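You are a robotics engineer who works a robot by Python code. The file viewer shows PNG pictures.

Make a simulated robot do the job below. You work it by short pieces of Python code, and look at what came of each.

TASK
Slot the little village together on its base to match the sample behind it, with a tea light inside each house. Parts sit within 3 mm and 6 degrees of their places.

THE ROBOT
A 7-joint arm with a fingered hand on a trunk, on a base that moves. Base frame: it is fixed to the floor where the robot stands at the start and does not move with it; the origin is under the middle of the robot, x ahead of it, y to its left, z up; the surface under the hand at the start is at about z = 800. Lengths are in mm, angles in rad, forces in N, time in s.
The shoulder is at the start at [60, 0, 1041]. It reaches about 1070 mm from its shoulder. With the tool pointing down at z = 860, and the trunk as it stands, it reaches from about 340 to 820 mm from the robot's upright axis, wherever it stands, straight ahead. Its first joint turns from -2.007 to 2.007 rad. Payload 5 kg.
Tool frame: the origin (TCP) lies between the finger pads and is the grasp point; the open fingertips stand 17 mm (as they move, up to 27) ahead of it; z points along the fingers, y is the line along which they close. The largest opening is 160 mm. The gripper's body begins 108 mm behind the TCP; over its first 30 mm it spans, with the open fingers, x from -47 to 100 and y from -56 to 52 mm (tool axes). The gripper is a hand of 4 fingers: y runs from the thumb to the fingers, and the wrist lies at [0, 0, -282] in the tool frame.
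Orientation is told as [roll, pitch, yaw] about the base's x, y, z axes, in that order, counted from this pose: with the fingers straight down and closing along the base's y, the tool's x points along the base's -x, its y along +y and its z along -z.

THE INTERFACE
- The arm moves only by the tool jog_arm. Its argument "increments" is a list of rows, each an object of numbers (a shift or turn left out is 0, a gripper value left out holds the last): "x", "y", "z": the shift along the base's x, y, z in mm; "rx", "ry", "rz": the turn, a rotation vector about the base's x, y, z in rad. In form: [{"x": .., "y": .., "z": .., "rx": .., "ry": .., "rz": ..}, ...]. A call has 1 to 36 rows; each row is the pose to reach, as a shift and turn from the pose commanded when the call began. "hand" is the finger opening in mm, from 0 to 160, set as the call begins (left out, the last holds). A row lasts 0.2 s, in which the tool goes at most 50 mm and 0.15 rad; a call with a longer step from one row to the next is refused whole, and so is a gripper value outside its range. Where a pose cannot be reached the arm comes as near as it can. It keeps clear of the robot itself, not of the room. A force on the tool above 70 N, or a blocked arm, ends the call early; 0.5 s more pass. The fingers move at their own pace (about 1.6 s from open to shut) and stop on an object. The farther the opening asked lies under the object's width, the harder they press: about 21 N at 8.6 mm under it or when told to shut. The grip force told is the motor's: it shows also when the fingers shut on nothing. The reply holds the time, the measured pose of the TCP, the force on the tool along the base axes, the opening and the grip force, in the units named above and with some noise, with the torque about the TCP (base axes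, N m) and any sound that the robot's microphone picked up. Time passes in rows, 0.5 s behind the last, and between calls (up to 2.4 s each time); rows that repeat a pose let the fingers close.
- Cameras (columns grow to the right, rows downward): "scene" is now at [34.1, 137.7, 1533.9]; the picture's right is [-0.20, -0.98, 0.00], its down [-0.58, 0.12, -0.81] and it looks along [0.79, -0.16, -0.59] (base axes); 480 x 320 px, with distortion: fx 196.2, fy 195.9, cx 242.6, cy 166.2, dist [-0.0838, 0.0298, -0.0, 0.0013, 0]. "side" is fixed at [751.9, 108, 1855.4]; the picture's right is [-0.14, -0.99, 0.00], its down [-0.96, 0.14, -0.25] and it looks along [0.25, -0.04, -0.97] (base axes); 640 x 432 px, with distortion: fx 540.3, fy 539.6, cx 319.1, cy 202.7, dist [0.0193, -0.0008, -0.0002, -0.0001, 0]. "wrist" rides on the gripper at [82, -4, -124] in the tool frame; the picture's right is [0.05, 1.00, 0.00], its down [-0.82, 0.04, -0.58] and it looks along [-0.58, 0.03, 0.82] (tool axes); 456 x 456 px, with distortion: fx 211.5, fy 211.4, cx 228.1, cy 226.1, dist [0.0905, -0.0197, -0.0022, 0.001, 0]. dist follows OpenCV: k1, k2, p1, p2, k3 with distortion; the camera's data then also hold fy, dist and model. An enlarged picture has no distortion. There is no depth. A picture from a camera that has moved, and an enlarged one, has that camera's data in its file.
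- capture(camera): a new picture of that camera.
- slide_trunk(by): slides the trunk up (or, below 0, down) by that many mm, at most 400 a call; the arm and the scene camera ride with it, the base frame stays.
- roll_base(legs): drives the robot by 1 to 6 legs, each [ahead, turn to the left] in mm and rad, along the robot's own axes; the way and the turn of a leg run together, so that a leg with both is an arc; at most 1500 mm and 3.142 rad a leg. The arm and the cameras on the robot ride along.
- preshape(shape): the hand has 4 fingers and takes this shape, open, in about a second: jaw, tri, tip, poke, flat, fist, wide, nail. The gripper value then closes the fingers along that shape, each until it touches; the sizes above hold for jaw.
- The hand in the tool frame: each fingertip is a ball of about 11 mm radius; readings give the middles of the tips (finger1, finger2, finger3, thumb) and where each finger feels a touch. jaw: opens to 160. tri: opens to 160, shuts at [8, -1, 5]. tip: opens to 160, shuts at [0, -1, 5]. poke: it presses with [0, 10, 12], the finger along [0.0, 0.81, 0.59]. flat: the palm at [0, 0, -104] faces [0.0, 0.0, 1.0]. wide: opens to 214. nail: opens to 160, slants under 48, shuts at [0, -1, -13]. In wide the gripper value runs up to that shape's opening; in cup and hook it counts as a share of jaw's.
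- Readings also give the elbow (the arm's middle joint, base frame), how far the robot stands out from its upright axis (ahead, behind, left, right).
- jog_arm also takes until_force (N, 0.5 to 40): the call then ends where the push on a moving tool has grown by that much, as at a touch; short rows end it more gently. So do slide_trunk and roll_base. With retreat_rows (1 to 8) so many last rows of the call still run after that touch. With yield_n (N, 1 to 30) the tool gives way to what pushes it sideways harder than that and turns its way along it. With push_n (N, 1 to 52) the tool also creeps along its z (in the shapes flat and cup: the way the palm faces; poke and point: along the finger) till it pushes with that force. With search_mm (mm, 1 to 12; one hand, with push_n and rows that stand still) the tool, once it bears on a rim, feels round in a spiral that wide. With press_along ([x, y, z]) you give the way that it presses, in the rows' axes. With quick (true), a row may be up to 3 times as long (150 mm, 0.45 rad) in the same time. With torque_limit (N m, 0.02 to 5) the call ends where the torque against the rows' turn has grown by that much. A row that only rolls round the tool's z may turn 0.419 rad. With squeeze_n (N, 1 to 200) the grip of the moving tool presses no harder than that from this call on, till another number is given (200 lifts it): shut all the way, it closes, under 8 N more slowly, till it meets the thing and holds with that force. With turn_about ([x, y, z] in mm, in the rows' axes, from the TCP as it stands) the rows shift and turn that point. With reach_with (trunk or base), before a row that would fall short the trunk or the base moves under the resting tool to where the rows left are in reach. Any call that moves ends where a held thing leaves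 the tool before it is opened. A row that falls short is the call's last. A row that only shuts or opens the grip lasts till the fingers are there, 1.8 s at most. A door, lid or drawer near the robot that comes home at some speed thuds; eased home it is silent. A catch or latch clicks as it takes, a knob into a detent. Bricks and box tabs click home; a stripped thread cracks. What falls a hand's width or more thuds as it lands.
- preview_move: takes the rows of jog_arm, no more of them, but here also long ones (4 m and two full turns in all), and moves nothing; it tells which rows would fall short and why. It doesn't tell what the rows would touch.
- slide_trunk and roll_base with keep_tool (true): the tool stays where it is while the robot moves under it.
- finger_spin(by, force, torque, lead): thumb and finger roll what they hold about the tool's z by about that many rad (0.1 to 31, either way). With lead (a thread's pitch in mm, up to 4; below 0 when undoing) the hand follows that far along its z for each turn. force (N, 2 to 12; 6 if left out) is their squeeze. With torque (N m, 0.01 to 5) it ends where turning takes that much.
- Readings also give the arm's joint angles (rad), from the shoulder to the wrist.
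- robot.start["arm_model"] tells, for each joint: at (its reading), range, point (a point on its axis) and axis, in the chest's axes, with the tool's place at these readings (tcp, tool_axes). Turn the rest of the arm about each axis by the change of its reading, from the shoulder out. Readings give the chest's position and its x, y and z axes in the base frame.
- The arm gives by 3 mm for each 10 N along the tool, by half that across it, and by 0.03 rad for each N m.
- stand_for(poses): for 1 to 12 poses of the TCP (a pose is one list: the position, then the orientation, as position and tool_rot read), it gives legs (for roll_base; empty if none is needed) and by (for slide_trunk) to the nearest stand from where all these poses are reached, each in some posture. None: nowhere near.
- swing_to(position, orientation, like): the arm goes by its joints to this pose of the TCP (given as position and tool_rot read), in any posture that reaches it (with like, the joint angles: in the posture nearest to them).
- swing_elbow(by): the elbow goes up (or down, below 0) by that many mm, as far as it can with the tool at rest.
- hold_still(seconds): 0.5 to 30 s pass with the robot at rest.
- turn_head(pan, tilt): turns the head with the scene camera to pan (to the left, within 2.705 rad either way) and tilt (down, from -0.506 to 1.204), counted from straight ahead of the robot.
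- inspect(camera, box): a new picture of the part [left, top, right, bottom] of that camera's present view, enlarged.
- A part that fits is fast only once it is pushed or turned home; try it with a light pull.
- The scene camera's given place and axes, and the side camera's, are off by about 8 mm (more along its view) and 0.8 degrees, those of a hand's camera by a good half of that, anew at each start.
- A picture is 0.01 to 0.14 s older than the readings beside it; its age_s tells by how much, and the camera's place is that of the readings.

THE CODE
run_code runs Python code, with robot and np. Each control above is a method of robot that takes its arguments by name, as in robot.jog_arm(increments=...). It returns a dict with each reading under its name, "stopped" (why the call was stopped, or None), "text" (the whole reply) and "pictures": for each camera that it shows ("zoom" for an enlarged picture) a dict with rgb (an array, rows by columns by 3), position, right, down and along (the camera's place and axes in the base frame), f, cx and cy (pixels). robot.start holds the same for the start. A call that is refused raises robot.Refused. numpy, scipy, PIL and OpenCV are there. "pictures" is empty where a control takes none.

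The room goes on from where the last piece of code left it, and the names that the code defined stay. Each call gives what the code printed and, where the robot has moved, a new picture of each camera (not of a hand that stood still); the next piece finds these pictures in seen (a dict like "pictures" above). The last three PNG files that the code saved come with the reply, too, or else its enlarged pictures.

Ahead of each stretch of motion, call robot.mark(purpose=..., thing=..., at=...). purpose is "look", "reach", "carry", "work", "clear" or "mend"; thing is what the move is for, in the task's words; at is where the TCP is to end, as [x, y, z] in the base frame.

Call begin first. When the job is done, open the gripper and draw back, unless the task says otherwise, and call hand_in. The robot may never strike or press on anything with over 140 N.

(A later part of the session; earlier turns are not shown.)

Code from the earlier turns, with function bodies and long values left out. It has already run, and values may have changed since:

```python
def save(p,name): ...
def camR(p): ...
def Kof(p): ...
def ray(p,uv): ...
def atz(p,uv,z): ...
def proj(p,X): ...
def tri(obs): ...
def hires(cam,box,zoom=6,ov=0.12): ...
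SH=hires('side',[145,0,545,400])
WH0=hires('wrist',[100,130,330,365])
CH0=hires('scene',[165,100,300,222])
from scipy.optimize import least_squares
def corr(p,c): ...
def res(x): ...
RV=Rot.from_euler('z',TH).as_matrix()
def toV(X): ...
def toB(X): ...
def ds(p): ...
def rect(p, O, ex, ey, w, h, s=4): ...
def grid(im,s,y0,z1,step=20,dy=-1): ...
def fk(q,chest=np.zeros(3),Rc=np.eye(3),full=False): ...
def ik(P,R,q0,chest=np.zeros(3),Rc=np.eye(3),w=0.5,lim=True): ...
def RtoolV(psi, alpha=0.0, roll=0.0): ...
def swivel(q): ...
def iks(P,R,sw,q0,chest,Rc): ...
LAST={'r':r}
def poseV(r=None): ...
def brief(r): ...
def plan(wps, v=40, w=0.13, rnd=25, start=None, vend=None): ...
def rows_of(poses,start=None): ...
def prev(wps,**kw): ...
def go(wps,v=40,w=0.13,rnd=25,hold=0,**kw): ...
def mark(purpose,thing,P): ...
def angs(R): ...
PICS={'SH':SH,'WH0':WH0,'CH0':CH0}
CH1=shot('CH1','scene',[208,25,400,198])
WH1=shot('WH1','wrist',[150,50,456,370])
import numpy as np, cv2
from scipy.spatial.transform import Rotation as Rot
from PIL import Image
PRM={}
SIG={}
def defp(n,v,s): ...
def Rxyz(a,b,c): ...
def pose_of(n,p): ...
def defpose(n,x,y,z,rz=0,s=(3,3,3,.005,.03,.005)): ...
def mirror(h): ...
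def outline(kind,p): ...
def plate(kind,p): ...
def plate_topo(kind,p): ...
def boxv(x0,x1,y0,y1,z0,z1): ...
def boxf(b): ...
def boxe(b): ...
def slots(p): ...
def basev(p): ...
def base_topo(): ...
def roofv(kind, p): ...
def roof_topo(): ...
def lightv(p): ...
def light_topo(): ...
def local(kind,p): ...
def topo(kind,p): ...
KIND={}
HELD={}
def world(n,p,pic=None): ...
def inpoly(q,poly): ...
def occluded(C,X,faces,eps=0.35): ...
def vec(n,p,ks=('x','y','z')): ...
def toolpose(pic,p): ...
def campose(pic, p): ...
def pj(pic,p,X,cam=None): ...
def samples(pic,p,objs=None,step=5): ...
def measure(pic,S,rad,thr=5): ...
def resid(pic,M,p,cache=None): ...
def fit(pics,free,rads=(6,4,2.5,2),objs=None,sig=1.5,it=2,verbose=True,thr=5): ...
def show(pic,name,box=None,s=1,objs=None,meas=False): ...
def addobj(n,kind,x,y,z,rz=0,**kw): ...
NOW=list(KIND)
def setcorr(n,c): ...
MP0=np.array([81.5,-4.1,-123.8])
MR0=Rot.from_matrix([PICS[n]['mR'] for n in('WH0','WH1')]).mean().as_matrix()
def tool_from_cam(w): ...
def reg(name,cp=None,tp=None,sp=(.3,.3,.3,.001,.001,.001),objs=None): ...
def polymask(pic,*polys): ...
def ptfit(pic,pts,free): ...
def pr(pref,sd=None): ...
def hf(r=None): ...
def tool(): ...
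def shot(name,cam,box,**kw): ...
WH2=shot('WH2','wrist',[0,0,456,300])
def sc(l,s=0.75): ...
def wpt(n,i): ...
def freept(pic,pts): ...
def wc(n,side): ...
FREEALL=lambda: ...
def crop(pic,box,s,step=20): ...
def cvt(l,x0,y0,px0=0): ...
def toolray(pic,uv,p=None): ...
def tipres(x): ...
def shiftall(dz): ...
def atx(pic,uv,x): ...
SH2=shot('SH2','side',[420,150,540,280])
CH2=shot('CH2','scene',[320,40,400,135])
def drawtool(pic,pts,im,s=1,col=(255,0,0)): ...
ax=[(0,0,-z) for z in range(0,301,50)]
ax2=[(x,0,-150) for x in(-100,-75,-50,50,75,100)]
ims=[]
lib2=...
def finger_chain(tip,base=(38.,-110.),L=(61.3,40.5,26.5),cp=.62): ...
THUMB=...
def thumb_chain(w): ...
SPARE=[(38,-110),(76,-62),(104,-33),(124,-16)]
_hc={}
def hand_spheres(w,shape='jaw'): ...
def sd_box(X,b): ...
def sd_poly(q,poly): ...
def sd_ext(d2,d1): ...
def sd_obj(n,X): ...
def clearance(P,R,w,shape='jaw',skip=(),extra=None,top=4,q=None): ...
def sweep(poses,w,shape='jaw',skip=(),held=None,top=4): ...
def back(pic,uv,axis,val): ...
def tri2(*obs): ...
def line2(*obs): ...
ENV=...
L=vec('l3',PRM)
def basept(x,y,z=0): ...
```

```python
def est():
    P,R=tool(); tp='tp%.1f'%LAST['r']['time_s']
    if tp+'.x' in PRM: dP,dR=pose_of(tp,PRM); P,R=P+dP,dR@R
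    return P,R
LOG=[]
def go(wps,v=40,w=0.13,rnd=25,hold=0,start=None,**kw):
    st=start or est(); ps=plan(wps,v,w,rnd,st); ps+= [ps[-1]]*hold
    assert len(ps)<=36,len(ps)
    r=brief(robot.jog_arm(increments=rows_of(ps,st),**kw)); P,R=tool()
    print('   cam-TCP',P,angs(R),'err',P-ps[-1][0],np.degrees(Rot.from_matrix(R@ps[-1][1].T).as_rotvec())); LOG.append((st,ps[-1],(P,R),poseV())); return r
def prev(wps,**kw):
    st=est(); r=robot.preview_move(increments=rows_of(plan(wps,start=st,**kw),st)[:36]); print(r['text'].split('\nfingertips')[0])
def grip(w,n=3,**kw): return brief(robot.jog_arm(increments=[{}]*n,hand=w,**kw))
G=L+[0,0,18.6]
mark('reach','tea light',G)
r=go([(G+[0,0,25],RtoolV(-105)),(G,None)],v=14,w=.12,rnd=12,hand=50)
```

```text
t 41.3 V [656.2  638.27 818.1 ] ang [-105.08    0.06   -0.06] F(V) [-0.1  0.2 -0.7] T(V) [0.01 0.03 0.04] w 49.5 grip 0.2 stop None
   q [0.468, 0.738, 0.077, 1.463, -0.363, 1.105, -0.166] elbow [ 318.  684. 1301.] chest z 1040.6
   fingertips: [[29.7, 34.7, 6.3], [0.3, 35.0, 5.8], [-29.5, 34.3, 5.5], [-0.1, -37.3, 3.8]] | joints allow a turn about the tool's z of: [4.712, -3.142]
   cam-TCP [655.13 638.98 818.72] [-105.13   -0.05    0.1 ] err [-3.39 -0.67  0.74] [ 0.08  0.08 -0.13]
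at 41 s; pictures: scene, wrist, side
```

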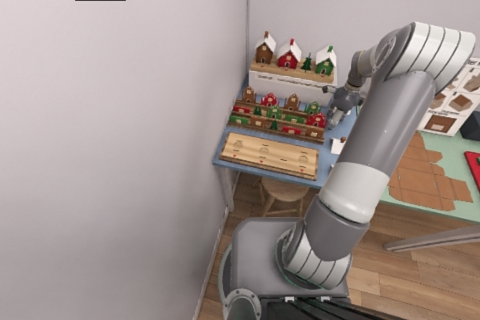

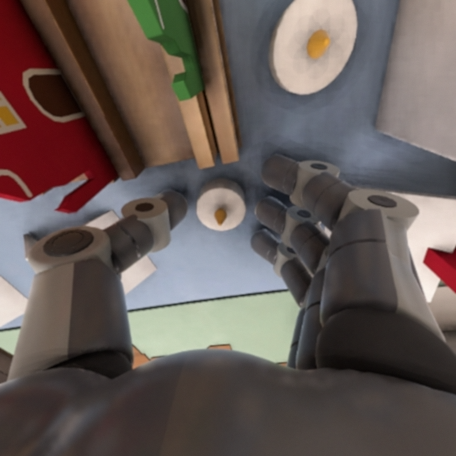

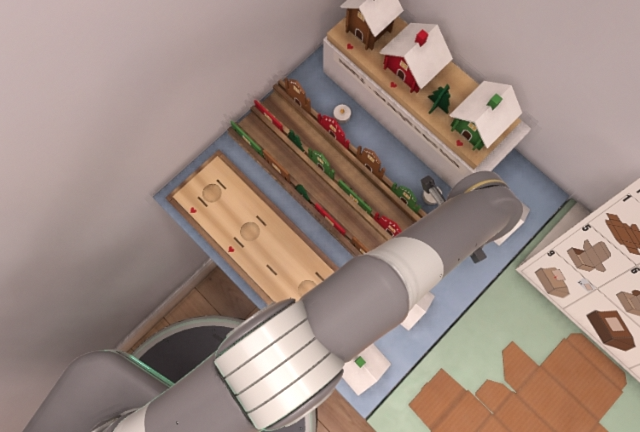

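```python
def handmask(pic,w=None,shape=None,grow=3.):
    rd=pic['reading']; w=rd['width'] if w is None else w; S,N=hand_spheres(max(w,0),shape or rd['shape']); Pt,Rt=toolpose(pic,PRM); C,Rc=campose(pic,PRM)
    m=np.zeros(pic['rgb'].shape[:2],np.uint8); th=np.linspace(0,2*np.pi,16,endpoint=False)
    for s_,n in zip(S,N):
        if pic['cam']=='wrist' and n in('cam','neck','wrist','box','palm'): continue
        X=Pt+Rt@s_[:3]; d=X-C; L_=np.linalg.norm(d); d/=L_; a=np.cross(d,[0,.01,1]);a/=np.linalg.norm(a);b=np.cross(d,a)
        Qs=X+(s_[3]+grow)*(np.outer(np.cos(th),a)+np.outer(np.sin(th),b))
        if ((Qs-C)@Rc[2]).min()<10: continue
        cv2.fillPoly(m,[pj(pic,PRM,Qs).astype(np.int32)],1)
    if pic['cam']=='wrist': m[max(0,int(pic['cy']+pic['f']*.55)):]=1
    polymask(pic); pic['mask']|=m>0
def view(pic,name,s=.75,box=None,objs=None):
    im=show(pic,None,box=box,s=s if s>1 else 1,objs=objs)
    if box is None and s<=1:
        e=cv2.Canny(pic['mask'].astype(np.uint8)*255,50,150)>0; im[e]=(255,0,255)
    if s<1: im=cv2.resize(im,None,fx=s,fy=s,interpolation=cv2.INTER_AREA)
    Image.fromarray(im).save(name)
def locate(pic,rads=(20,12,7,4,2.5),free=(),objs=None,s=(1.5,1.5,1.5,.002,.002,.002),**kw):
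    tp=pic['tp']
    for k_,v in zip(('x','y','z','rx','ry','rz'),s): SIG[tp+'.'+k_]=v
    sd=fit([pic],[tp+'.']+list(free),rads=rads,objs=objs,**kw); pr([tp+'.']+list(free),sd)
    P,R=toolpose(pic,PRM); print('tool',P,angs(R)); return P,R
WH3=shot('WH3','wrist',[20,0,430,270]); handmask(WH3)
P,R=locate(WH3); print('light in tool',(vec('l3',PRM)-P)@R)
view(WH3,'a.png')
```

```text
fit: WH3 n=212 med=1.63
tp41.3. x=-0.41(0.15) y=-1.43(0.12) z=-3.22(0.13) rx=-0.18(0.07) ry=-0.09(0.11) rz=0.15(0.11)
tool [654.72 637.55 815.5 ] [-104.98    0.1    -0.03]
light in tool [ 3.04  3.13 16.12]
at 41 s; pictures: a.png
```

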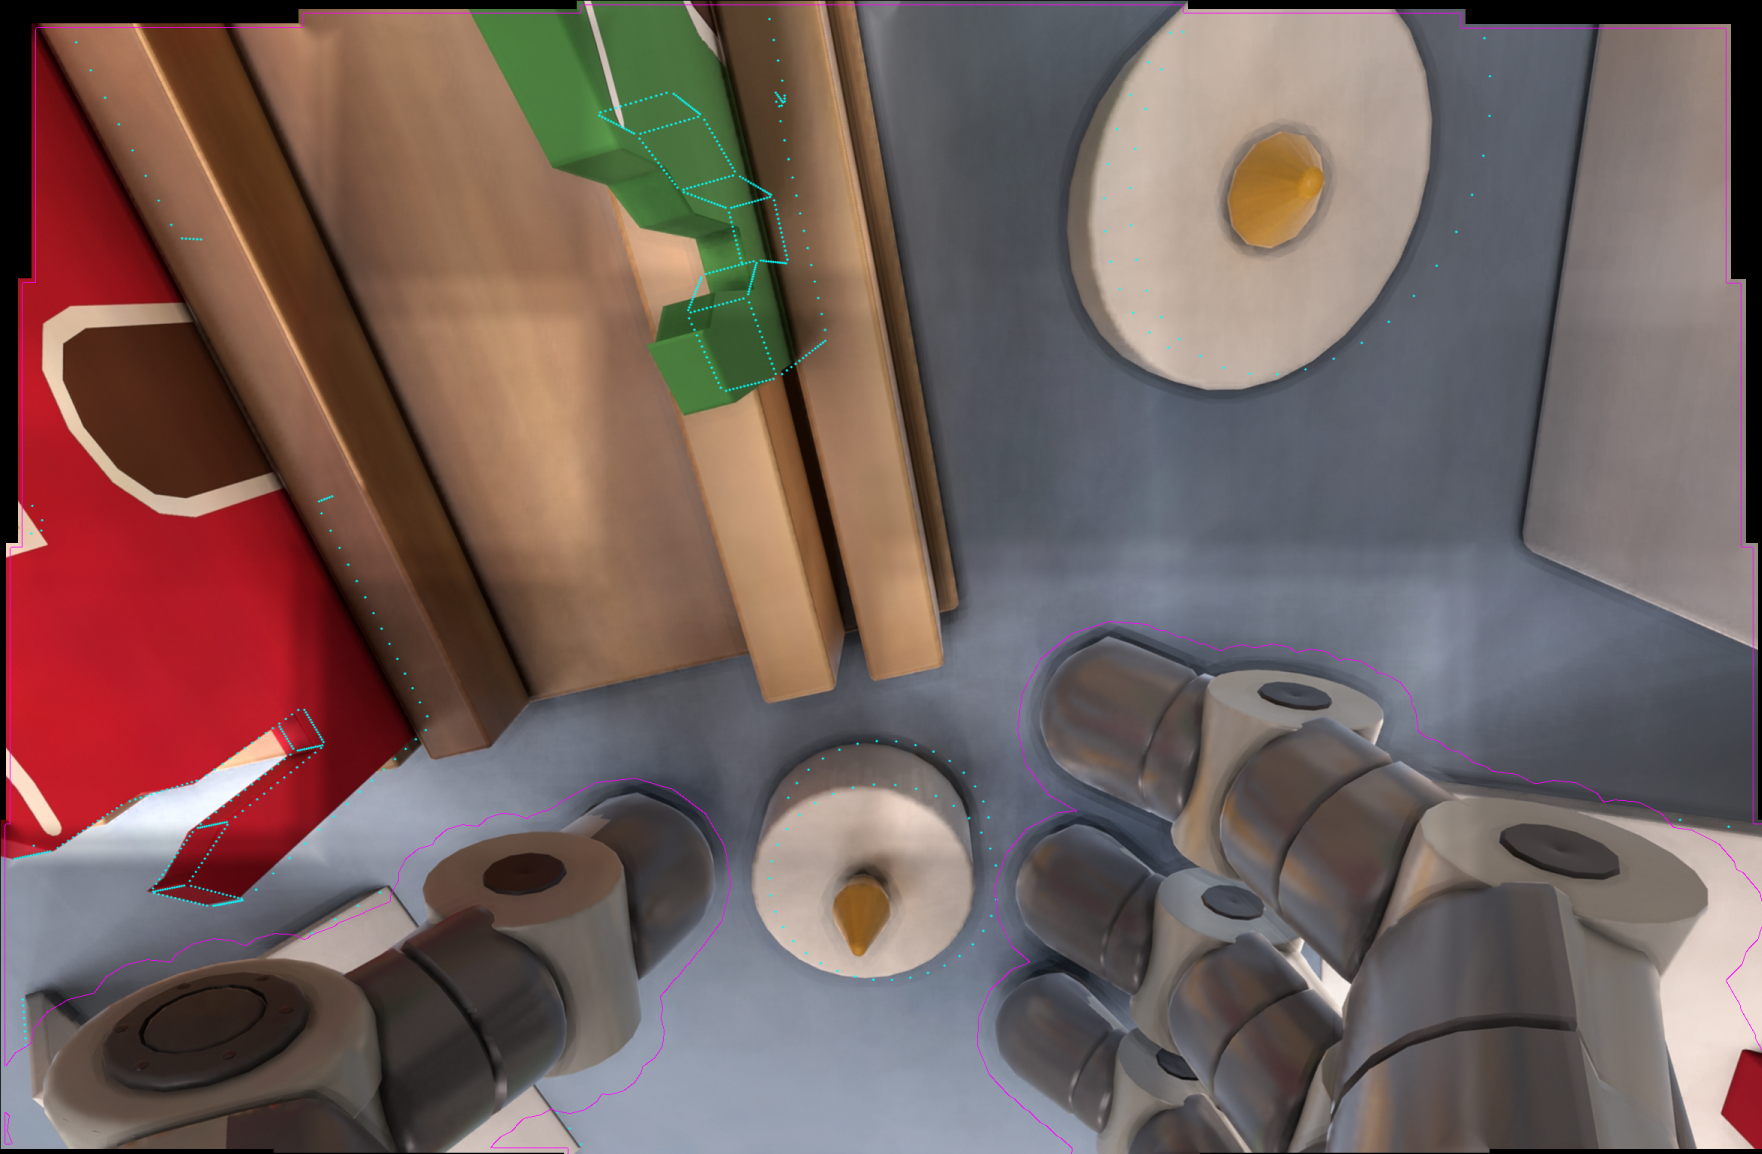

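```python
for n in('WH1','WH2','WH3'):
    rd=PICS[n]['reading']; ch=toV(rd['chest position']); print(n,rd['robot x, y, heading'],rd['chest position'],rd['chest axes'])
    Pm,Rm=fk(rd['joint angles'],np.array(rd['chest position']),np.array(rd['chest axes']).T); print('  fk',toV(Pm),angs(RV.T@Rm),'reading',poseV(rd)[0],'cam',PICS[n]['tP'])
def settool(pic,P,R,s=None):
    pic['tP'],pic['tR']=np.array(P,float),R
    for k_ in('x','y','z','rx','ry','rz'): PRM[pic['tp']+'.'+k_]=0
settool(WH3,G,RtoolV(-105))
P,R=locate(WH3,rads=(14,8,4,2.5)); print('light in tool',(vec('l3',PRM)-P)@R)
view(WH3,'a.png',.5)
```

```text
WH1 [569.8, 454.4, -0.684] [574.4, 453.8, 1041.0] [[0.7714, -0.6364, 0.0], [0.6364, 0.7714, -0.0001], [0.0001, 0.0001, 1.0]]
  fk [ 403.29  615.27 1000.22] [8.96 0.07 0.14] reading [ 403.45  614.97 1000.3 ] cam [ 403.94  615.62 1000.  ]
WH2 [569.8, 454.5, -0.684] [574.2, 453.7, 1040.6] [[0.7716, -0.6361, 0.0], [0.6361, 0.7716, 0.0], [0.0, -0.0001, 1.0]]
  fk [660.06 640.67 858.97] [-119.73    0.08    0.08] reading [659.42 641.11 859.4 ] cam [661.84 642.37 859.69]
WH3 [569.8, 454.5, -0.684] [574.3, 453.6, 1040.6] [[0.7716, -0.6361, -0.0001], [0.6361, 0.7716, 0.0001], [0.0001, -0.0001, 1.0]]
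  fk [656.49 637.73 819.57] [-105.06   -0.01    0.04] reading [656.2  638.27 818.1 ] cam [655.13 638.98 818.72]
fit: WH3 n=519 med=0.30
tp41.3. x=-0.08(0.02) y=-0.92(0.02) z=0.86(0.03) rx=0.04(0.02) ry=-0.03(0.02) rz=-0.15(0.01)
tool [658.45 638.74 818.84] [-105.15   -0.05   -0.02]
light in tool [ 0.89 -0.17 19.46]
at 41 s; pictures: a.png
```

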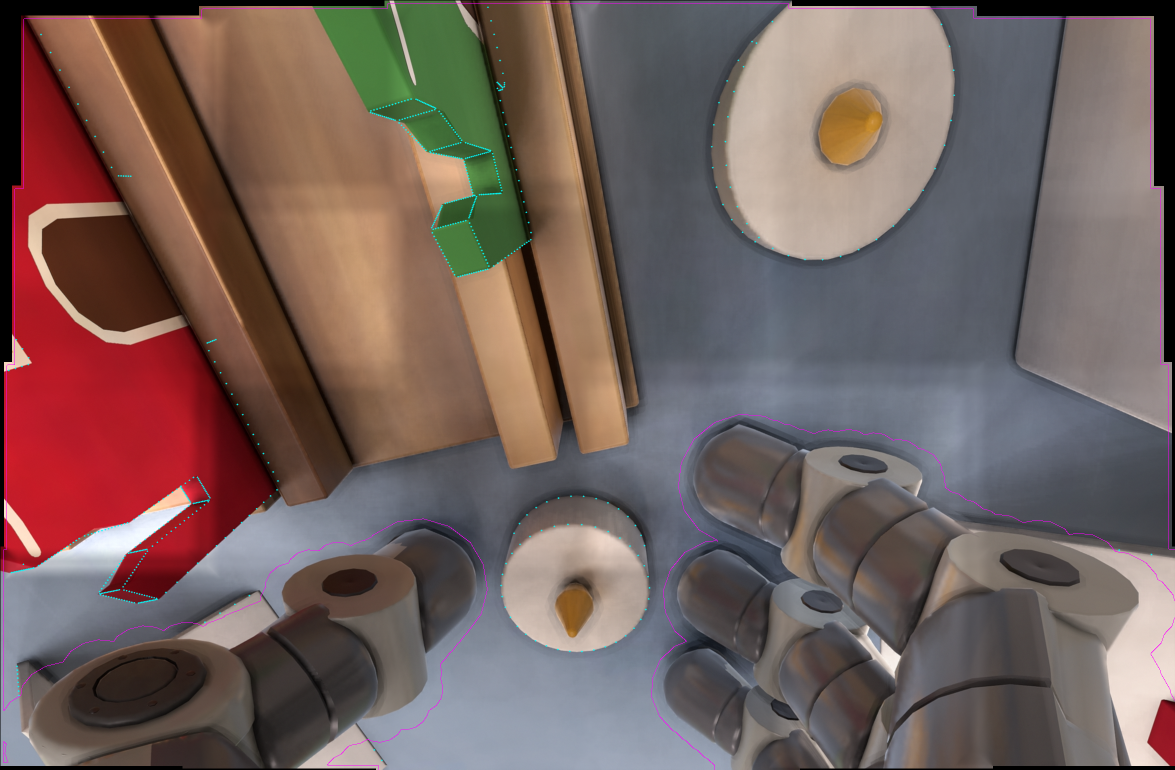

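```python
def tool_rd(rd=None):
    rd=rd or LAST['r']; Pm,Rm=fk(rd['joint angles'],np.array(rd['chest position']),np.array(rd['chest axes']).T); P2,R2=poseV(rd)
    return (toV(Pm)+P2)/2,Rot.from_matrix([RV.T@Rm,R2]).mean().as_matrix()
tool=tool_rd
def rebase(pic):
    P,R=toolpose(pic,PRM); return P,R
olds={n:toolpose(PICS[n],PRM) for n in PICS}
for n,pc in PICS.items():
    P,R=olds[n]; pc['tP'],pc['tR']=tool_rd(pc['reading'])
    if pc['cam']=='wrist':
        for k_,v in zip(('x','y','z','rx','ry','rz'),np.r_[P-pc['tP'],Rot.from_matrix(R@pc['tR'].T).as_euler('xyz')]): PRM[pc['tp']+'.'+k_]=v
        if n!='WH0':
            for k_,v in zip(('x','y','z','rx','ry','rz'),(.45,.45,.45,.001,.001,.001)): SIG[pc['tp']+'.'+k_]=v
def reg(name,cp=None,tp=None,sp=(.45,.45,.45,.001,.001,.001),objs=None):
    p=PICS[name]; p['name']=name; p['objs']=list(objs or NOW)
    p['cP']=toV(p['position']); p['cR']=Rot.from_matrix(camR(p)@RV).as_matrix()
    p['tP'],p['tR']=tool_rd(p['reading'])
    p['tp']=tp or 'tp%.1f'%p['reading']['time_s']
    if p['tp']+'.x' not in PRM: defpose(p['tp'],0,0,0,s=sp)
    if p['cam']=='wrist': p['mP']=MP0; p['mR']=MR0
    else:
        p['cp']=cp or p['cam']; ref={'side':SH,'scene':CH1}[p['cam']]
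        if cp is None and p is not ref:
            p['cR']=ref['cR']; p['cP']=ref['cP']+([0,0,p['reading']['chest position'][2]-ref['reading']['chest position'][2]] if p['cam']=='scene' else 0)
        if p['cp']+'.x' not in PRM: defpose(p['cp'],0,0,0,s=(7,7,7,.012,.012,.012))
    return p
def shot(name,cam,box,**kw):
    p=hires(cam,box); p['reading']={k:v for k,v in LAST['r'].items() if k!='pictures'}
    PICS[name]=p; reg(name,**kw); handmask(p); return p
ALL=[SH,WH0,CH0,CH1,WH1,WH2,WH3]
sd=fit(ALL,FREEALL(),rads=(3,2.5,2))
pr(['mount.','tp0.0.','tp35.2.','tp39.8.','tp41.3.','side.','scene.','f.','base.','b.','th','l.','l3.'],sd)
P,R=toolpose(WH3,PRM); print('light in tool',(vec('l3',PRM)-P)@R)
r=grip(29,n=4,squeeze_n=10)
```

```text
fit: SH n=2405 med=0.17 WH0 n=2214 med=0.18 CH0 n=902 med=0.14 CH1 n=1663 med=0.15 WH1 n=1455 med=0.17 WH2 n=849 med=0.21 WH3 n=492 med=0.22
mount. x=0.35(0.41) y=6.71(0.34) z=-4.63(0.48) rx=0.46(0.03) ry=-0.14(0.04) rz=0.16(0.08)
tp0.0. x=-0.11(0.53) y=0.09(0.54) z=0.40(0.41) rx=-0.02(0.04) ry=0.00(0.04) rz=0.01(0.04)
tp35.2. x=-0.30(0.42) y=0.11(0.41) z=0.25(0.30) rx=0.01(0.04) ry=-0.03(0.04) rz=-0.00(0.04)
tp39.8. x=0.51(0.32) y=0.34(0.32) z=-0.49(0.27) rx=-0.01(0.04) ry=-0.02(0.04) rz=-0.00(0.03)
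tp41.3. x=-0.05(0.30) y=-0.39(0.30) z=0.14(0.29) rx=0.01(0.04) ry=0.05(0.04) rz=-0.01(0.04)
side. x=-0.76(1.08) y=2.15(1.06) z=3.14(2.18) rx=0.08(0.05) ry=0.28(0.05) rz=-0.12(0.07)
scene. x=1.25(1.45) y=0.99(1.19) z=-6.70(1.43) rx=0.05(0.05) ry=0.31(0.06) rz=0.54(0.08)
f. side=0.08(1.74) scene=0.31(1.72) wrist=-1.62(0.81)
base. x=407.72(0.54) y=891.40(0.59) z=820.28(0.64) rx=0.00(0.02) ry=-0.00(0.02) rz=0.07(0.07)
b. W=60.43(0.11) L=186.16(0.31) sw=4.29(0.05) sl=26.80(0.16) hx=-0.01(0.07) yB=135.81(0.25) yR=25.14(0.12) yG=-135.82(0.24) tx=-22.16(0.10) ty=-59.36(0.26) r=19.26(0.04)
th =3.97(0.02)
l. r=17.99(0.04) h=16.20(0.14)
l3. x=656.82(0.35) y=639.22(0.35) z=799.51(0.65) rx=0.00 ry=0.00 rz=0.00
light in tool [ 1.71  0.09 19.46]
t 43.4 V [656.98 636.81 820.  ] ang [-105.08    0.06   -0.06] F(V) [-0.56 -0.58 -0.3 ] T(V) [ 0.01  0.   -0.01] w 29.6 grip 0.9 stop None
   q [0.468, 0.737, 0.077, 1.464, -0.363, 1.105, -0.164] elbow [ 320.  688. 1303.] chest z 1040.6
   mean force: [-0.03, -0.03, 0.05] | fingertips: [[30.3, 24.3, 5.8], [-0.2, 28.1, 7.1], [-29.6, 23.1, 5.8], [-0.4, -26.5, 3.3]] | touch: [-, [-0.4, 19.4, 7.5], -, [-0.2, -16.1, 4.3]] | joints allow a turn about the tool's z of: [4.712, -3.142]
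at 43 s; pictures: scene, wrist, side
```

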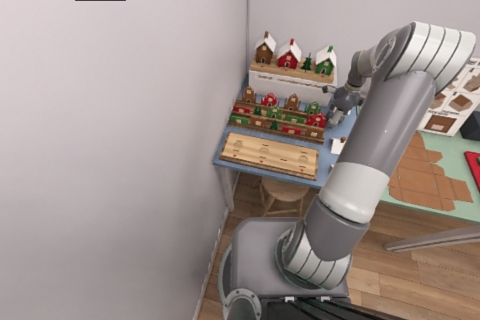

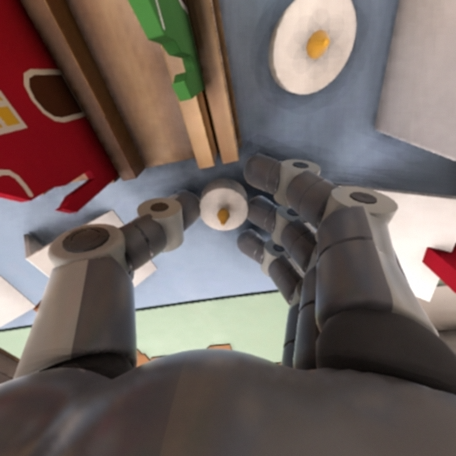

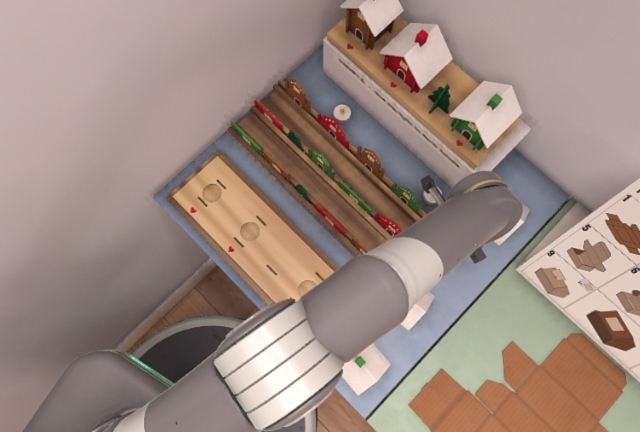

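```python
r=grip(21,n=2,squeeze_n=8)
r=robot.inspect(camera='wrist',box=[150,140,302,292]); save(r['pictures']['zoom'],'a.png')
```

```text
t 44.2 V [656.98 636.81 820.  ] ang [-105.08    0.06   -0.06] F(V) [0.21 0.96 0.2 ] T(V) [ 0.01 -0.02 -0.05] w 28.1 grip 7.9 stop None
   q [0.468, 0.737, 0.077, 1.464, -0.363, 1.105, -0.164] elbow [ 320.  688. 1303.] chest z 1040.6
   mean force: [0.12, 0.08, 0.44] | fingertips: [[29.9, 21.3, 5.6], [-0.2, 28.1, 7.1], [-29.3, 20.4, 5.9], [0.3, -26.0, 3.3]] | touch: [-, [0.5, 18.6, 6.9], -, [0.4, -15.8, 4.6]] | joints allow a turn about the tool's z of: [4.712, -3.142]
at 44 s; pictures: scene, wrist, side, a.png
```

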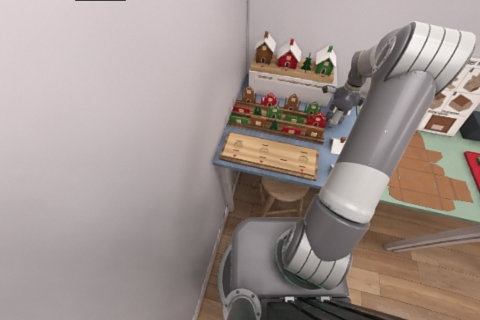

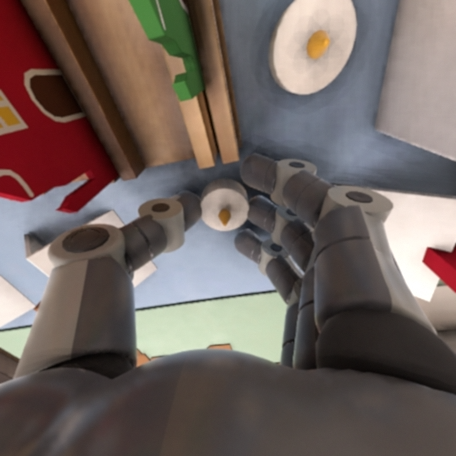

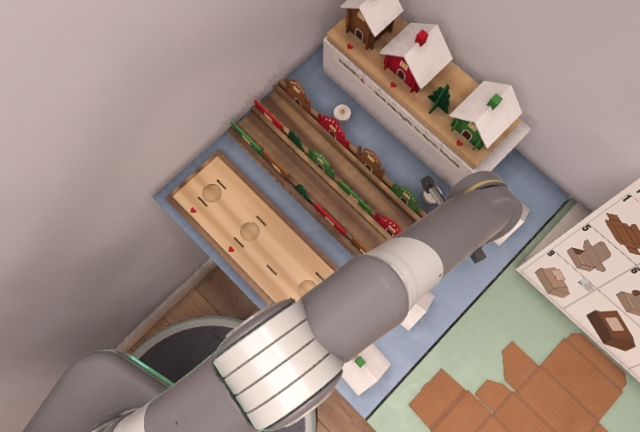

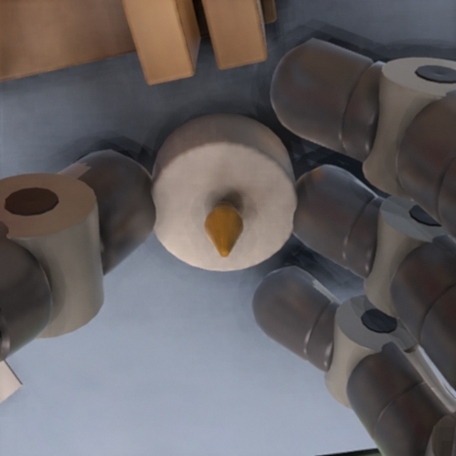

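```python
def hold(n,P=None,R=None,s=(1,1,1,.03,.03,.03)):
    if P is None: P,R=est()
    Po,Ro=pose_of(n,PRM); Ph=R.T@(Po-P); e=Rot.from_matrix(R.T@Ro).as_euler('xyz'); m=n+'h'
    KIND[m]=KIND[n]; HELD[m]=1; NOW.remove(n); NOW.append(m)
    for k_,v,ss in zip(('x','y','z','rx','ry','rz'),np.r_[Ph,e],s): defp(m+'.'+k_,v,ss)
    print('held',m,Ph,np.degrees(e)); return m
P,R=toolpose(WH3,PRM); H=hold('l3',P,R,s=(1.5,1.5,1,.05,.05,0))
T_=basept(0,PRM['b.yB'],0)
wp_=[(P+[0,0,70],R),((560,660,945),RtoolV(-80)),((430,900,925),RtoolV(-20)),(T_+[0,0,45],RtoolV(0))]
print(sweep(plan(wp_,v=10,start=(P,R))[3:],30,held=H,skip=('table',))); prev(wp_)
mark('carry','tea light',T_+[0,0,18])
r=go(wp_,start=(P,R))
```

```text
held l3h [ 1.71  0.09 19.46] [-179.98    0.05   74.92]
[(16.9, 'rail3', 'f+30.2', 0), (20.1, 'wall', 'f+30.0', 59), (20.6, 'gR2', 'th.j2', 0), (25.5, 'base', 'extra', 59)]
every row is in reach
t 48.6 V [ 407.95 1024.99  865.9 ] ang [-0.23  0.29 -0.23] F(V) [-0.2 -0.6  0.5] T(V) [ 0.   -0.05 -0.01] w 27.1 grip 7.8 stop None
   q [0.113, 0.37, 0.592, 2.037, -0.532, 0.944, -0.93] elbow [ 202.  790. 1387.] chest z 1040.5
   fingertips: [[30.2, 20.0, 4.5], [-0.2, 28.1, 7.1], [-30.1, 20.2, 4.9], [0.3, -26.0, 3.3]] | touch: [-, [0.5, 18.9, 6.9], -, [0.4, -15.6, 4.6]] | joints allow a turn about the tool's z of: [6.283, -2.443]
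   cam-TCP [ 407.96 1025.19  865.56] [-0.21  0.23 -0.2 ] err [ 0.41 -2.02  0.28] [ 0.2  -0.23 -0.21]
at 49 s; pictures: scene, wrist, side
```

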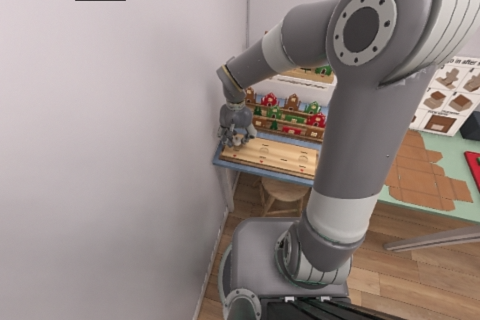

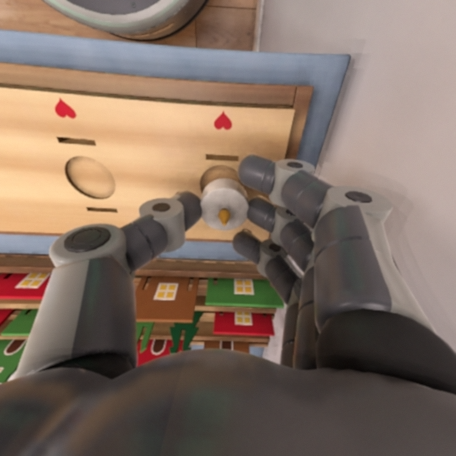

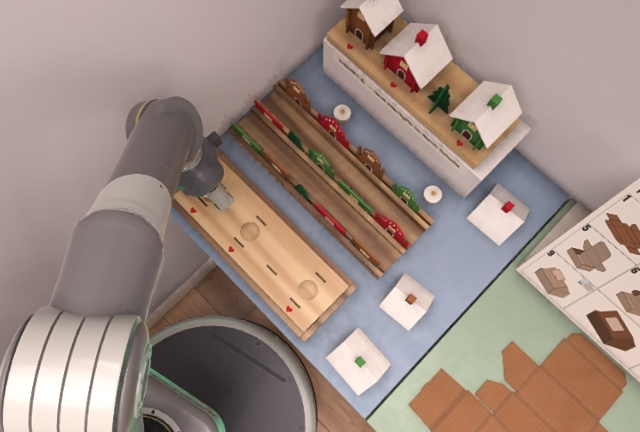

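```python
r_=robot.capture(camera='wrist'); print({k_:v for k_,v in r_.items() if k_!='pictures'})
WH4=shot('WH4','wrist',[10,80,330,370]); CH4=shot('CH4','scene',[215,105,295,175])
P,R=locate(WH4,objs=[n for n in NOW if n not in HELD]); 
sd=fit([WH4,CH4],[H+'.'],rads=(12,8,4,2.5),objs=[H]); pr([H+'.'],sd)
view(WH4,'a.png',.75); view(CH4,'b.png',2)
```

```text
{'stopped': None, 'text': 'taken', 'taken': ''}
fit: WH4 n=819 med=0.38
tp48.6. x=0.84(0.03) y=3.05(0.04) z=-0.40(0.07) rx=-0.22(0.02) ry=0.27(0.02) rz=0.02(0.01)
tool [ 408.81 1028.23  865.16] [-0.19 -0.04  0.03]
fit: WH4 n=35 med=0.17 CH4 n=31 med=0.33
l3h. x=1.83(0.19) y=2.35(0.11) z=19.43(0.32) rx=-179.73(0.41) ry=-0.66(0.56) rz=74.93
at 49 s; pictures: a.png, b.png
```

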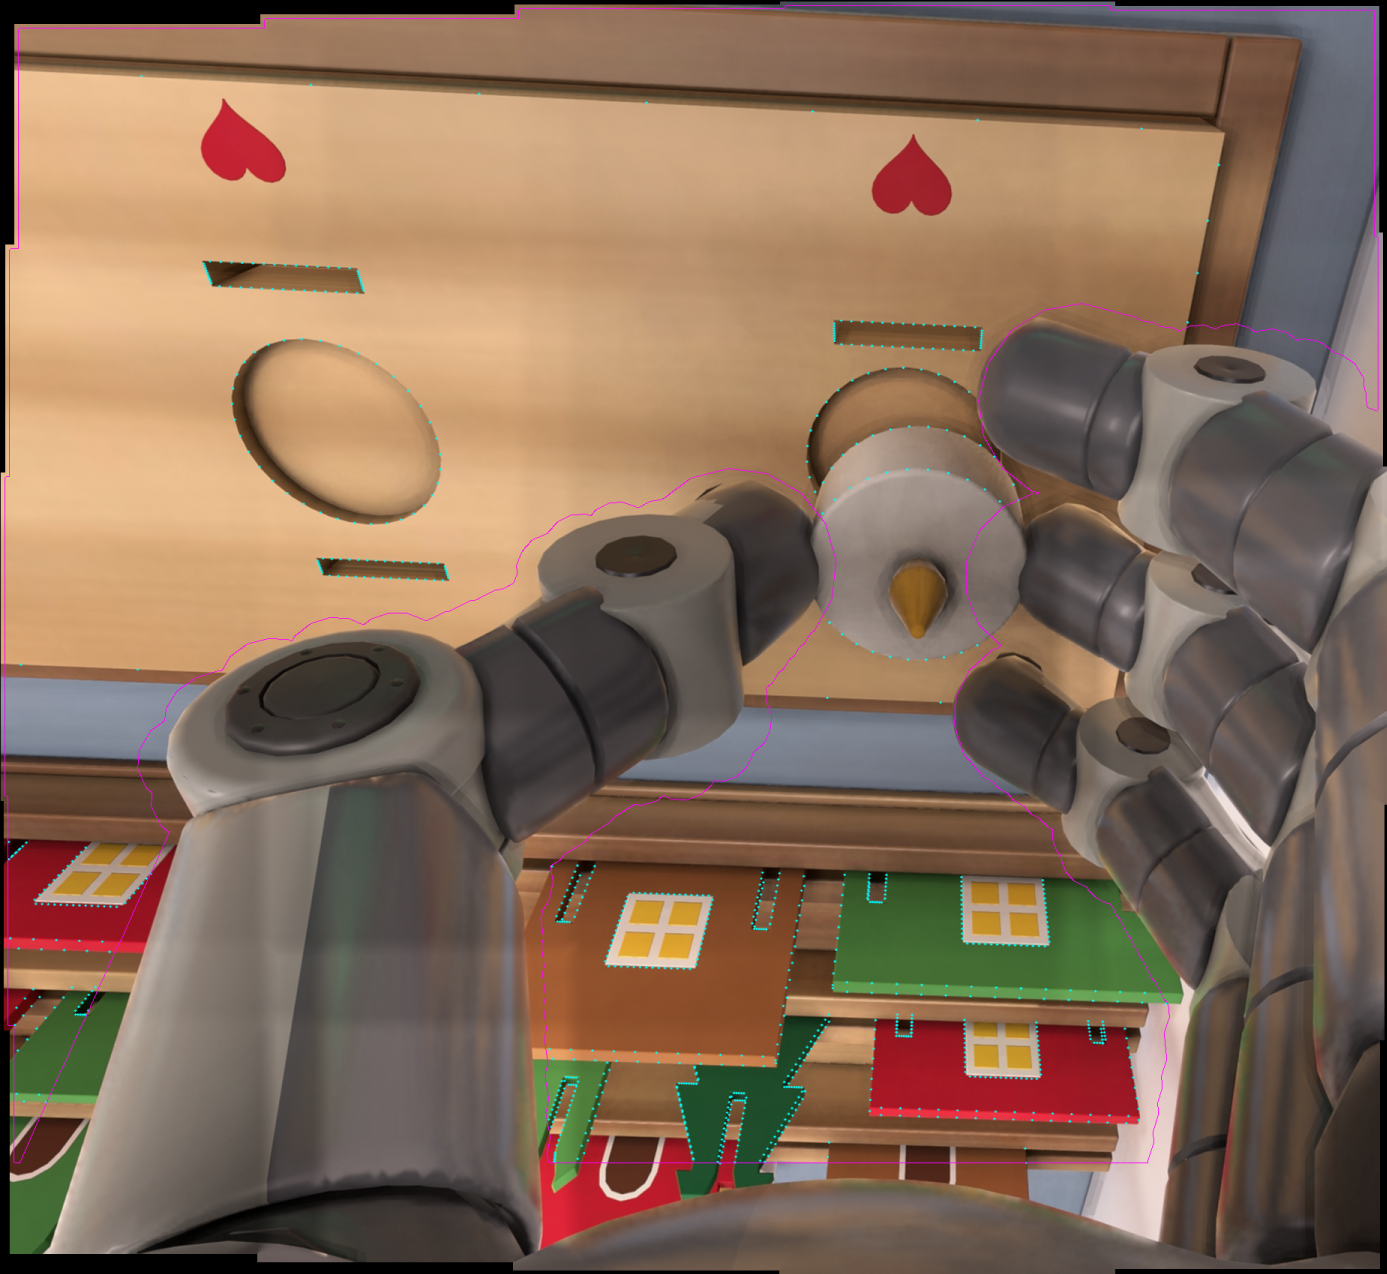

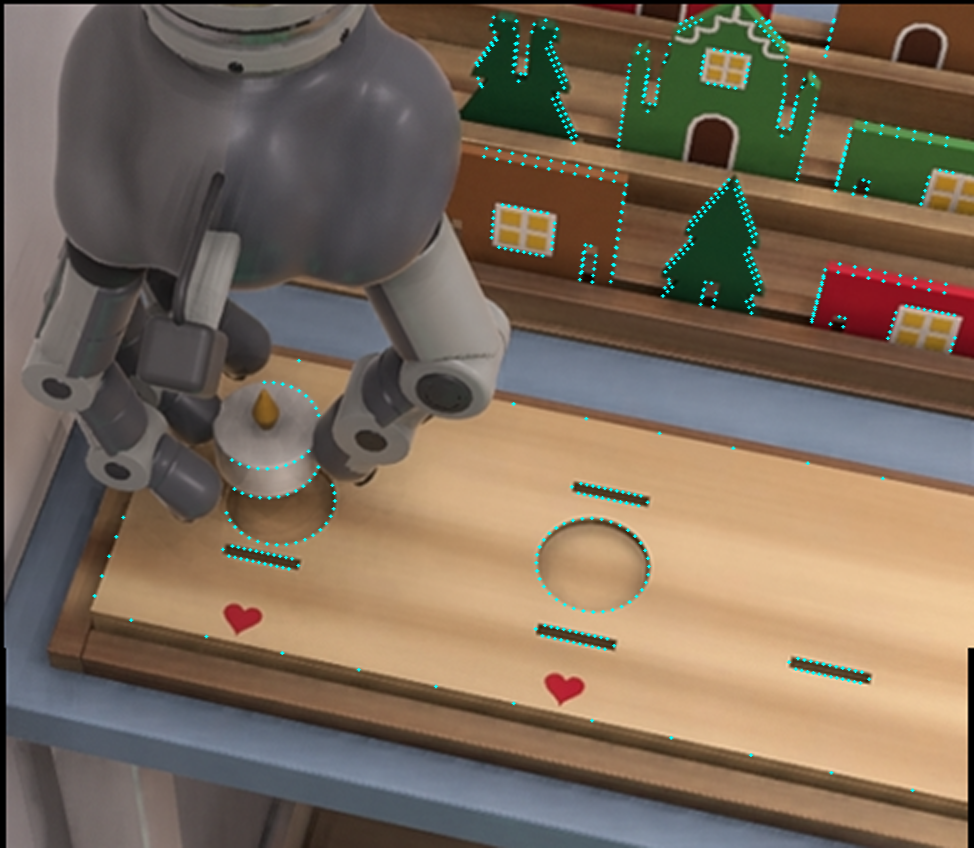

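```python
def chain(C,st,end): return (C[0]+end[0]-st[0], Rot.from_matrix(end[1]@st[1].T@C[1]).as_matrix())
C2=tool_rd(WH2['reading']); C3=chain(C2,LOG[0][0],LOG[0][1]); C4=chain(C3,LOG[1][0],LOG[1][1])
def retool(pic,C,s=(.35,.35,.35,.001,.001,.001)):
    P,R=toolpose(pic,PRM); tp=pic['tp']
    for pc in PICS.values():
        if pc['tp']==tp: pc['tP'],pc['tR']=C
    for k_,v,ss in zip(('x','y','z','rx','ry','rz'),np.r_[P-C[0],Rot.from_matrix(R@C[1].T).as_euler('xyz')],s): PRM[tp+'.'+k_]=v;SIG[tp+'.'+k_]=ss
for pc,C in((WH2,C2),(WH3,C3),(WH4,C4)): retool(pc,C); print(C[0],angs(C[1]),tool_rd(pc['reading'])[0])
ALL=[SH,WH0,CH0,CH1,WH1,WH2,WH3,WH4,CH4]
sd=fit(ALL,FREEALL(),rads=(3,2.5,2))
pr(['mount.','tp0.0.','tp35.2.','tp39.8.','tp41.3.','tp48.6.','side.','scene.','f.','base.','b.','th','l.',H+'.'],sd)
P,R=toolpose(WH4,PRM); print('light',P+R@vec(H,PRM),'recess',basept(0,PRM['b.yB']))
```

```text
[659.74 640.89 859.19] [-119.71    0.1     0.16] [659.74 640.89 859.19]
[655.71 638.3  818.51] [-104.92    0.09    0.11] [656.35 638.   818.83]
[ 406.97 1027.9   864.83] [0.16 0.06 0.07] [ 407.96 1025.19  865.56]
fit: SH n=2384 med=0.17 WH0 n=2220 med=0.19 CH0 n=909 med=0.15 CH1 n=1667 med=0.18 WH1 n=1462 med=0.18 WH2 n=850 med=0.20 WH3 n=507 med=0.21 WH4 n=856 med=0.18 CH4 n=494 med=0.25
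mount. x=0.18(0.32) y=6.51(0.28) z=-4.63(0.44) rx=0.44(0.03) ry=-0.10(0.04) rz=0.16(0.06)
tp0.0. x=-0.41(0.44) y=-0.26(0.45) z=0.37(0.36) rx=-0.02(0.04) ry=-0.01(0.04) rz=0.13(0.03)
tp35.2. x=-0.82(0.35) y=-0.01(0.35) z=0.18(0.25) rx=-0.03(0.04) ry=-0.05(0.04) rz=0.11(0.03)
tp39.8. x=0.13(0.25) y=0.49(0.25) z=-0.61(0.20) rx=-0.02(0.04) ry=0.03(0.04) rz=0.11(0.03)
tp41.3. x=0.19(0.23) y=-0.50(0.24) z=0.29(0.21) rx=0.01(0.04) ry=-0.02(0.04) rz=-0.04(0.03)
tp48.6. x=0.33(0.30) y=0.07(0.31) z=0.16(0.23) rx=0.02(0.04) ry=0.04(0.04) rz=-0.20(0.03)
side. x=-1.30(0.98) y=2.15(0.97) z=2.94(1.97) rx=0.06(0.05) ry=0.28(0.05) rz=-0.01(0.05)
scene. x=0.23(1.17) y=0.21(0.91) z=-6.71(1.29) rx=0.02(0.05) ry=0.33(0.06) rz=0.65(0.06)
f. side=-0.00(1.73) scene=0.31(1.70) wrist=-1.82(0.77)
base. x=406.61(0.30) y=891.01(0.30) z=820.15(0.51) rx=0.00(0.02) ry=0.00(0.02) rz=0.19(0.05)
b. W=60.41(0.08) L=186.10(0.19) sw=4.33(0.04) sl=26.85(0.08) hx=-0.01(0.05) yB=135.76(0.15) yR=25.14(0.09) yG=-135.77(0.16) tx=-22.15(0.09) ty=-59.34(0.24) r=19.26(0.03)
th =3.98(0.02)
l. r=18.00(0.03) h=16.17(0.13)
l3h. x=1.77(0.34) y=2.20(0.28) z=19.44(0.55) rx=-179.63(0.44) ry=-0.70(0.58) rz=74.93
light [ 405.53 1030.15  845.55] recess [ 406.15 1026.78  820.15]
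at 49 s; pictures: none, as the robot has not moved
```

```python
ST={'C':C4,'dP':np.zeros(3),'dR':np.eye(3)}
def usefit(pic):
    P,R=toolpose(pic,PRM); ST['dP']=P-ST['C'][0]; ST['dR']=R@ST['C'][1].T
def est(): return ST['C'][0]+ST['dP'],ST['dR']@ST['C'][1]
def runrows(ps,**kw):
    st=est(); r=brief(robot.jog_arm(increments=rows_of(ps,st),**kw)); P,R=tool_rd()
    if r['stopped'] or kw.get('push_n') or kw.get('yield_n') or 'fell short' in r['text']:
        ST['C']=(P-ST['dP'],ST['dR'].T@R); print('   CMD reset to reading')
    else: ST['C']=chain(ST['C'],st,ps[-1])
    print('   read-aim',P-ps[-1][0],np.degrees(Rot.from_matrix(R@ps[-1][1].T).as_rotvec())); return r
def go(wps,v=40,w=0.13,rnd=25,hold=0,**kw):
    ps=plan(wps,v,w,rnd,est()); ps+= [ps[-1]]*hold
    assert len(ps)<=36,len(ps)
    return runrows(ps,**kw)
def shot(name,cam,box,**kw):
    p=hires(cam,box); p['reading']={k:v for k,v in LAST['r'].items() if k!='pictures'}
    PICS[name]=p; reg(name,sp=(.4,.4,.4,.0015,.0015,.0015),**kw); p['tP'],p['tR']=ST['C']; handmask(p); return p
usefit(WH4); P,R=est()
d=basept(0,PRM['b.yB'])-(P+R@vec(H,PRM))
ps=[(P+d*[1,1,0]*f+[0,0,d[2]+h],R) for f,h in((.5,20),(1,12),(1,6),(1,2.5),(1,.5),(1,-.7),(1,-1.5),(1,-1.5))]
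r=runrows(ps,until_force=4)
r=robot.inspect(camera='wrist',box=[150,140,302,292]); save(r['pictures']['zoom'],'a.png')
```

```text
t 50.7 V [ 407.67 1024.44  842.1 ] ang [-0.23  0.29 -0.23] F(V) [-0.56 -0.58  0.9 ] T(V) [-0.04 -0.02 -0.02] w 27.1 grip 8.4 stop stopped in row 7: the force on the tool changed by as much as was asked; the commanded pose now lies on the row's line, as far along as the tool got
   q [0.096, 0.41, 0.569, 2.056, -0.548, 0.88, -0.887] elbow [ 216.  795. 1383.] chest z 1040.5
   fingertips: [[30.2, 20.0, 4.5], [-0.5, 27.6, 7.2], [-30.1, 20.2, 4.9], [0.3, -26.0, 3.3]] | touch: [-, [0.3, 19.1, 7.7], -, [1.7, -17.0, 5.4]] | joints allow a turn about the tool's z of: [6.109, -2.443] | stopped in row 7: the force on the tool changed by as much as was asked; the commanded pose now lies on the row's line, as far along as the tool got
   CMD reset to reading
   read-aim [ 0.06 -0.72  3.63] [ 0.27 -0.19 -0.17]
at 51 s; pictures: scene, wrist, side, a.png
```

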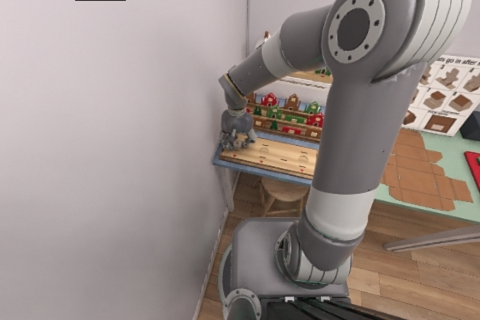

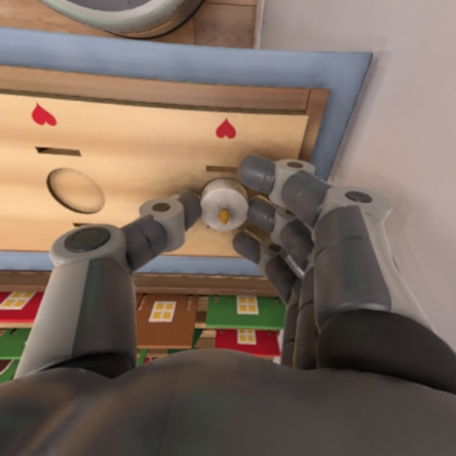

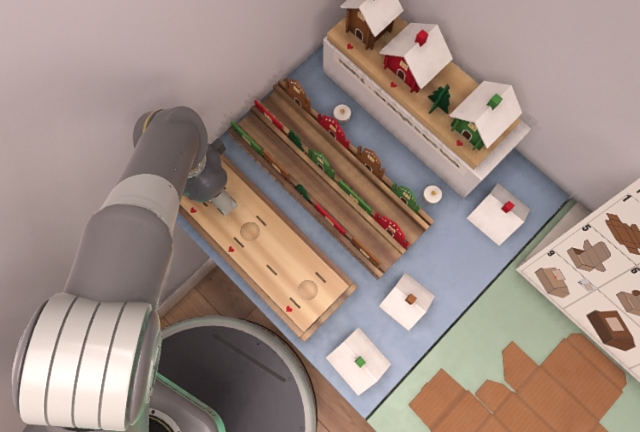

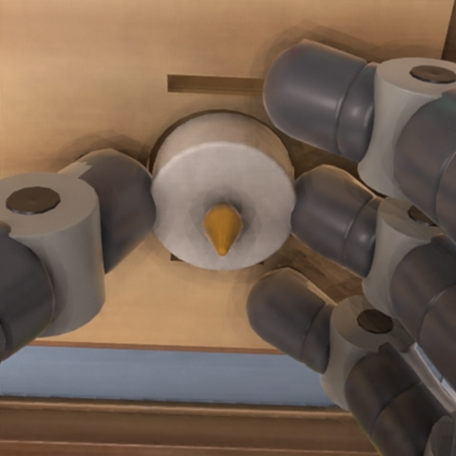

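```python
WH5=shot('WH5','wrist',[10,90,330,350]); CH5=shot('CH5','scene',[215,115,295,170])
P,R=locate(WH5,objs=[n for n in NOW if n not in HELD],rads=(14,8,4,2.5)); 
sd=fit([WH5,CH5],[H+'.'],rads=(6,4,2.5),objs=[H]); pr([H+'.'],sd)
print('light',P+R@vec(H,PRM),'recess',basept(0,PRM['b.yB']),'reading',tool_rd()[0],angs(tool_rd()[1]))
view(WH5,'a.png',2,box=(900,300,1600,900)); view(CH5,'b.png',3,box=(0,50,300,300))
```

```text
fit: WH5 n=528 med=0.19
tp50.7. x=-0.64(0.03) y=1.50(0.04) z=-0.96(0.06) rx=0.03(0.02) ry=0.06(0.02) rz=-0.04(0.01)
tool [ 407.   1025.32  840.61] [-0.05  0.19 -0.22]
fit: WH5 n=37 med=0.24 CH5 n=32 med=0.27
l3h. x=1.71(0.18) y=2.15(0.10) z=19.51(0.28) rx=-179.75(0.33) ry=-0.53(0.52) rz=74.93
light [ 405.37 1027.55  821.09] recess [ 406.15 1026.78  820.15] reading [ 407.97 1023.88  841.73] [-0.22  0.22 -0.22]
at 51 s; pictures: a.png, b.png
```

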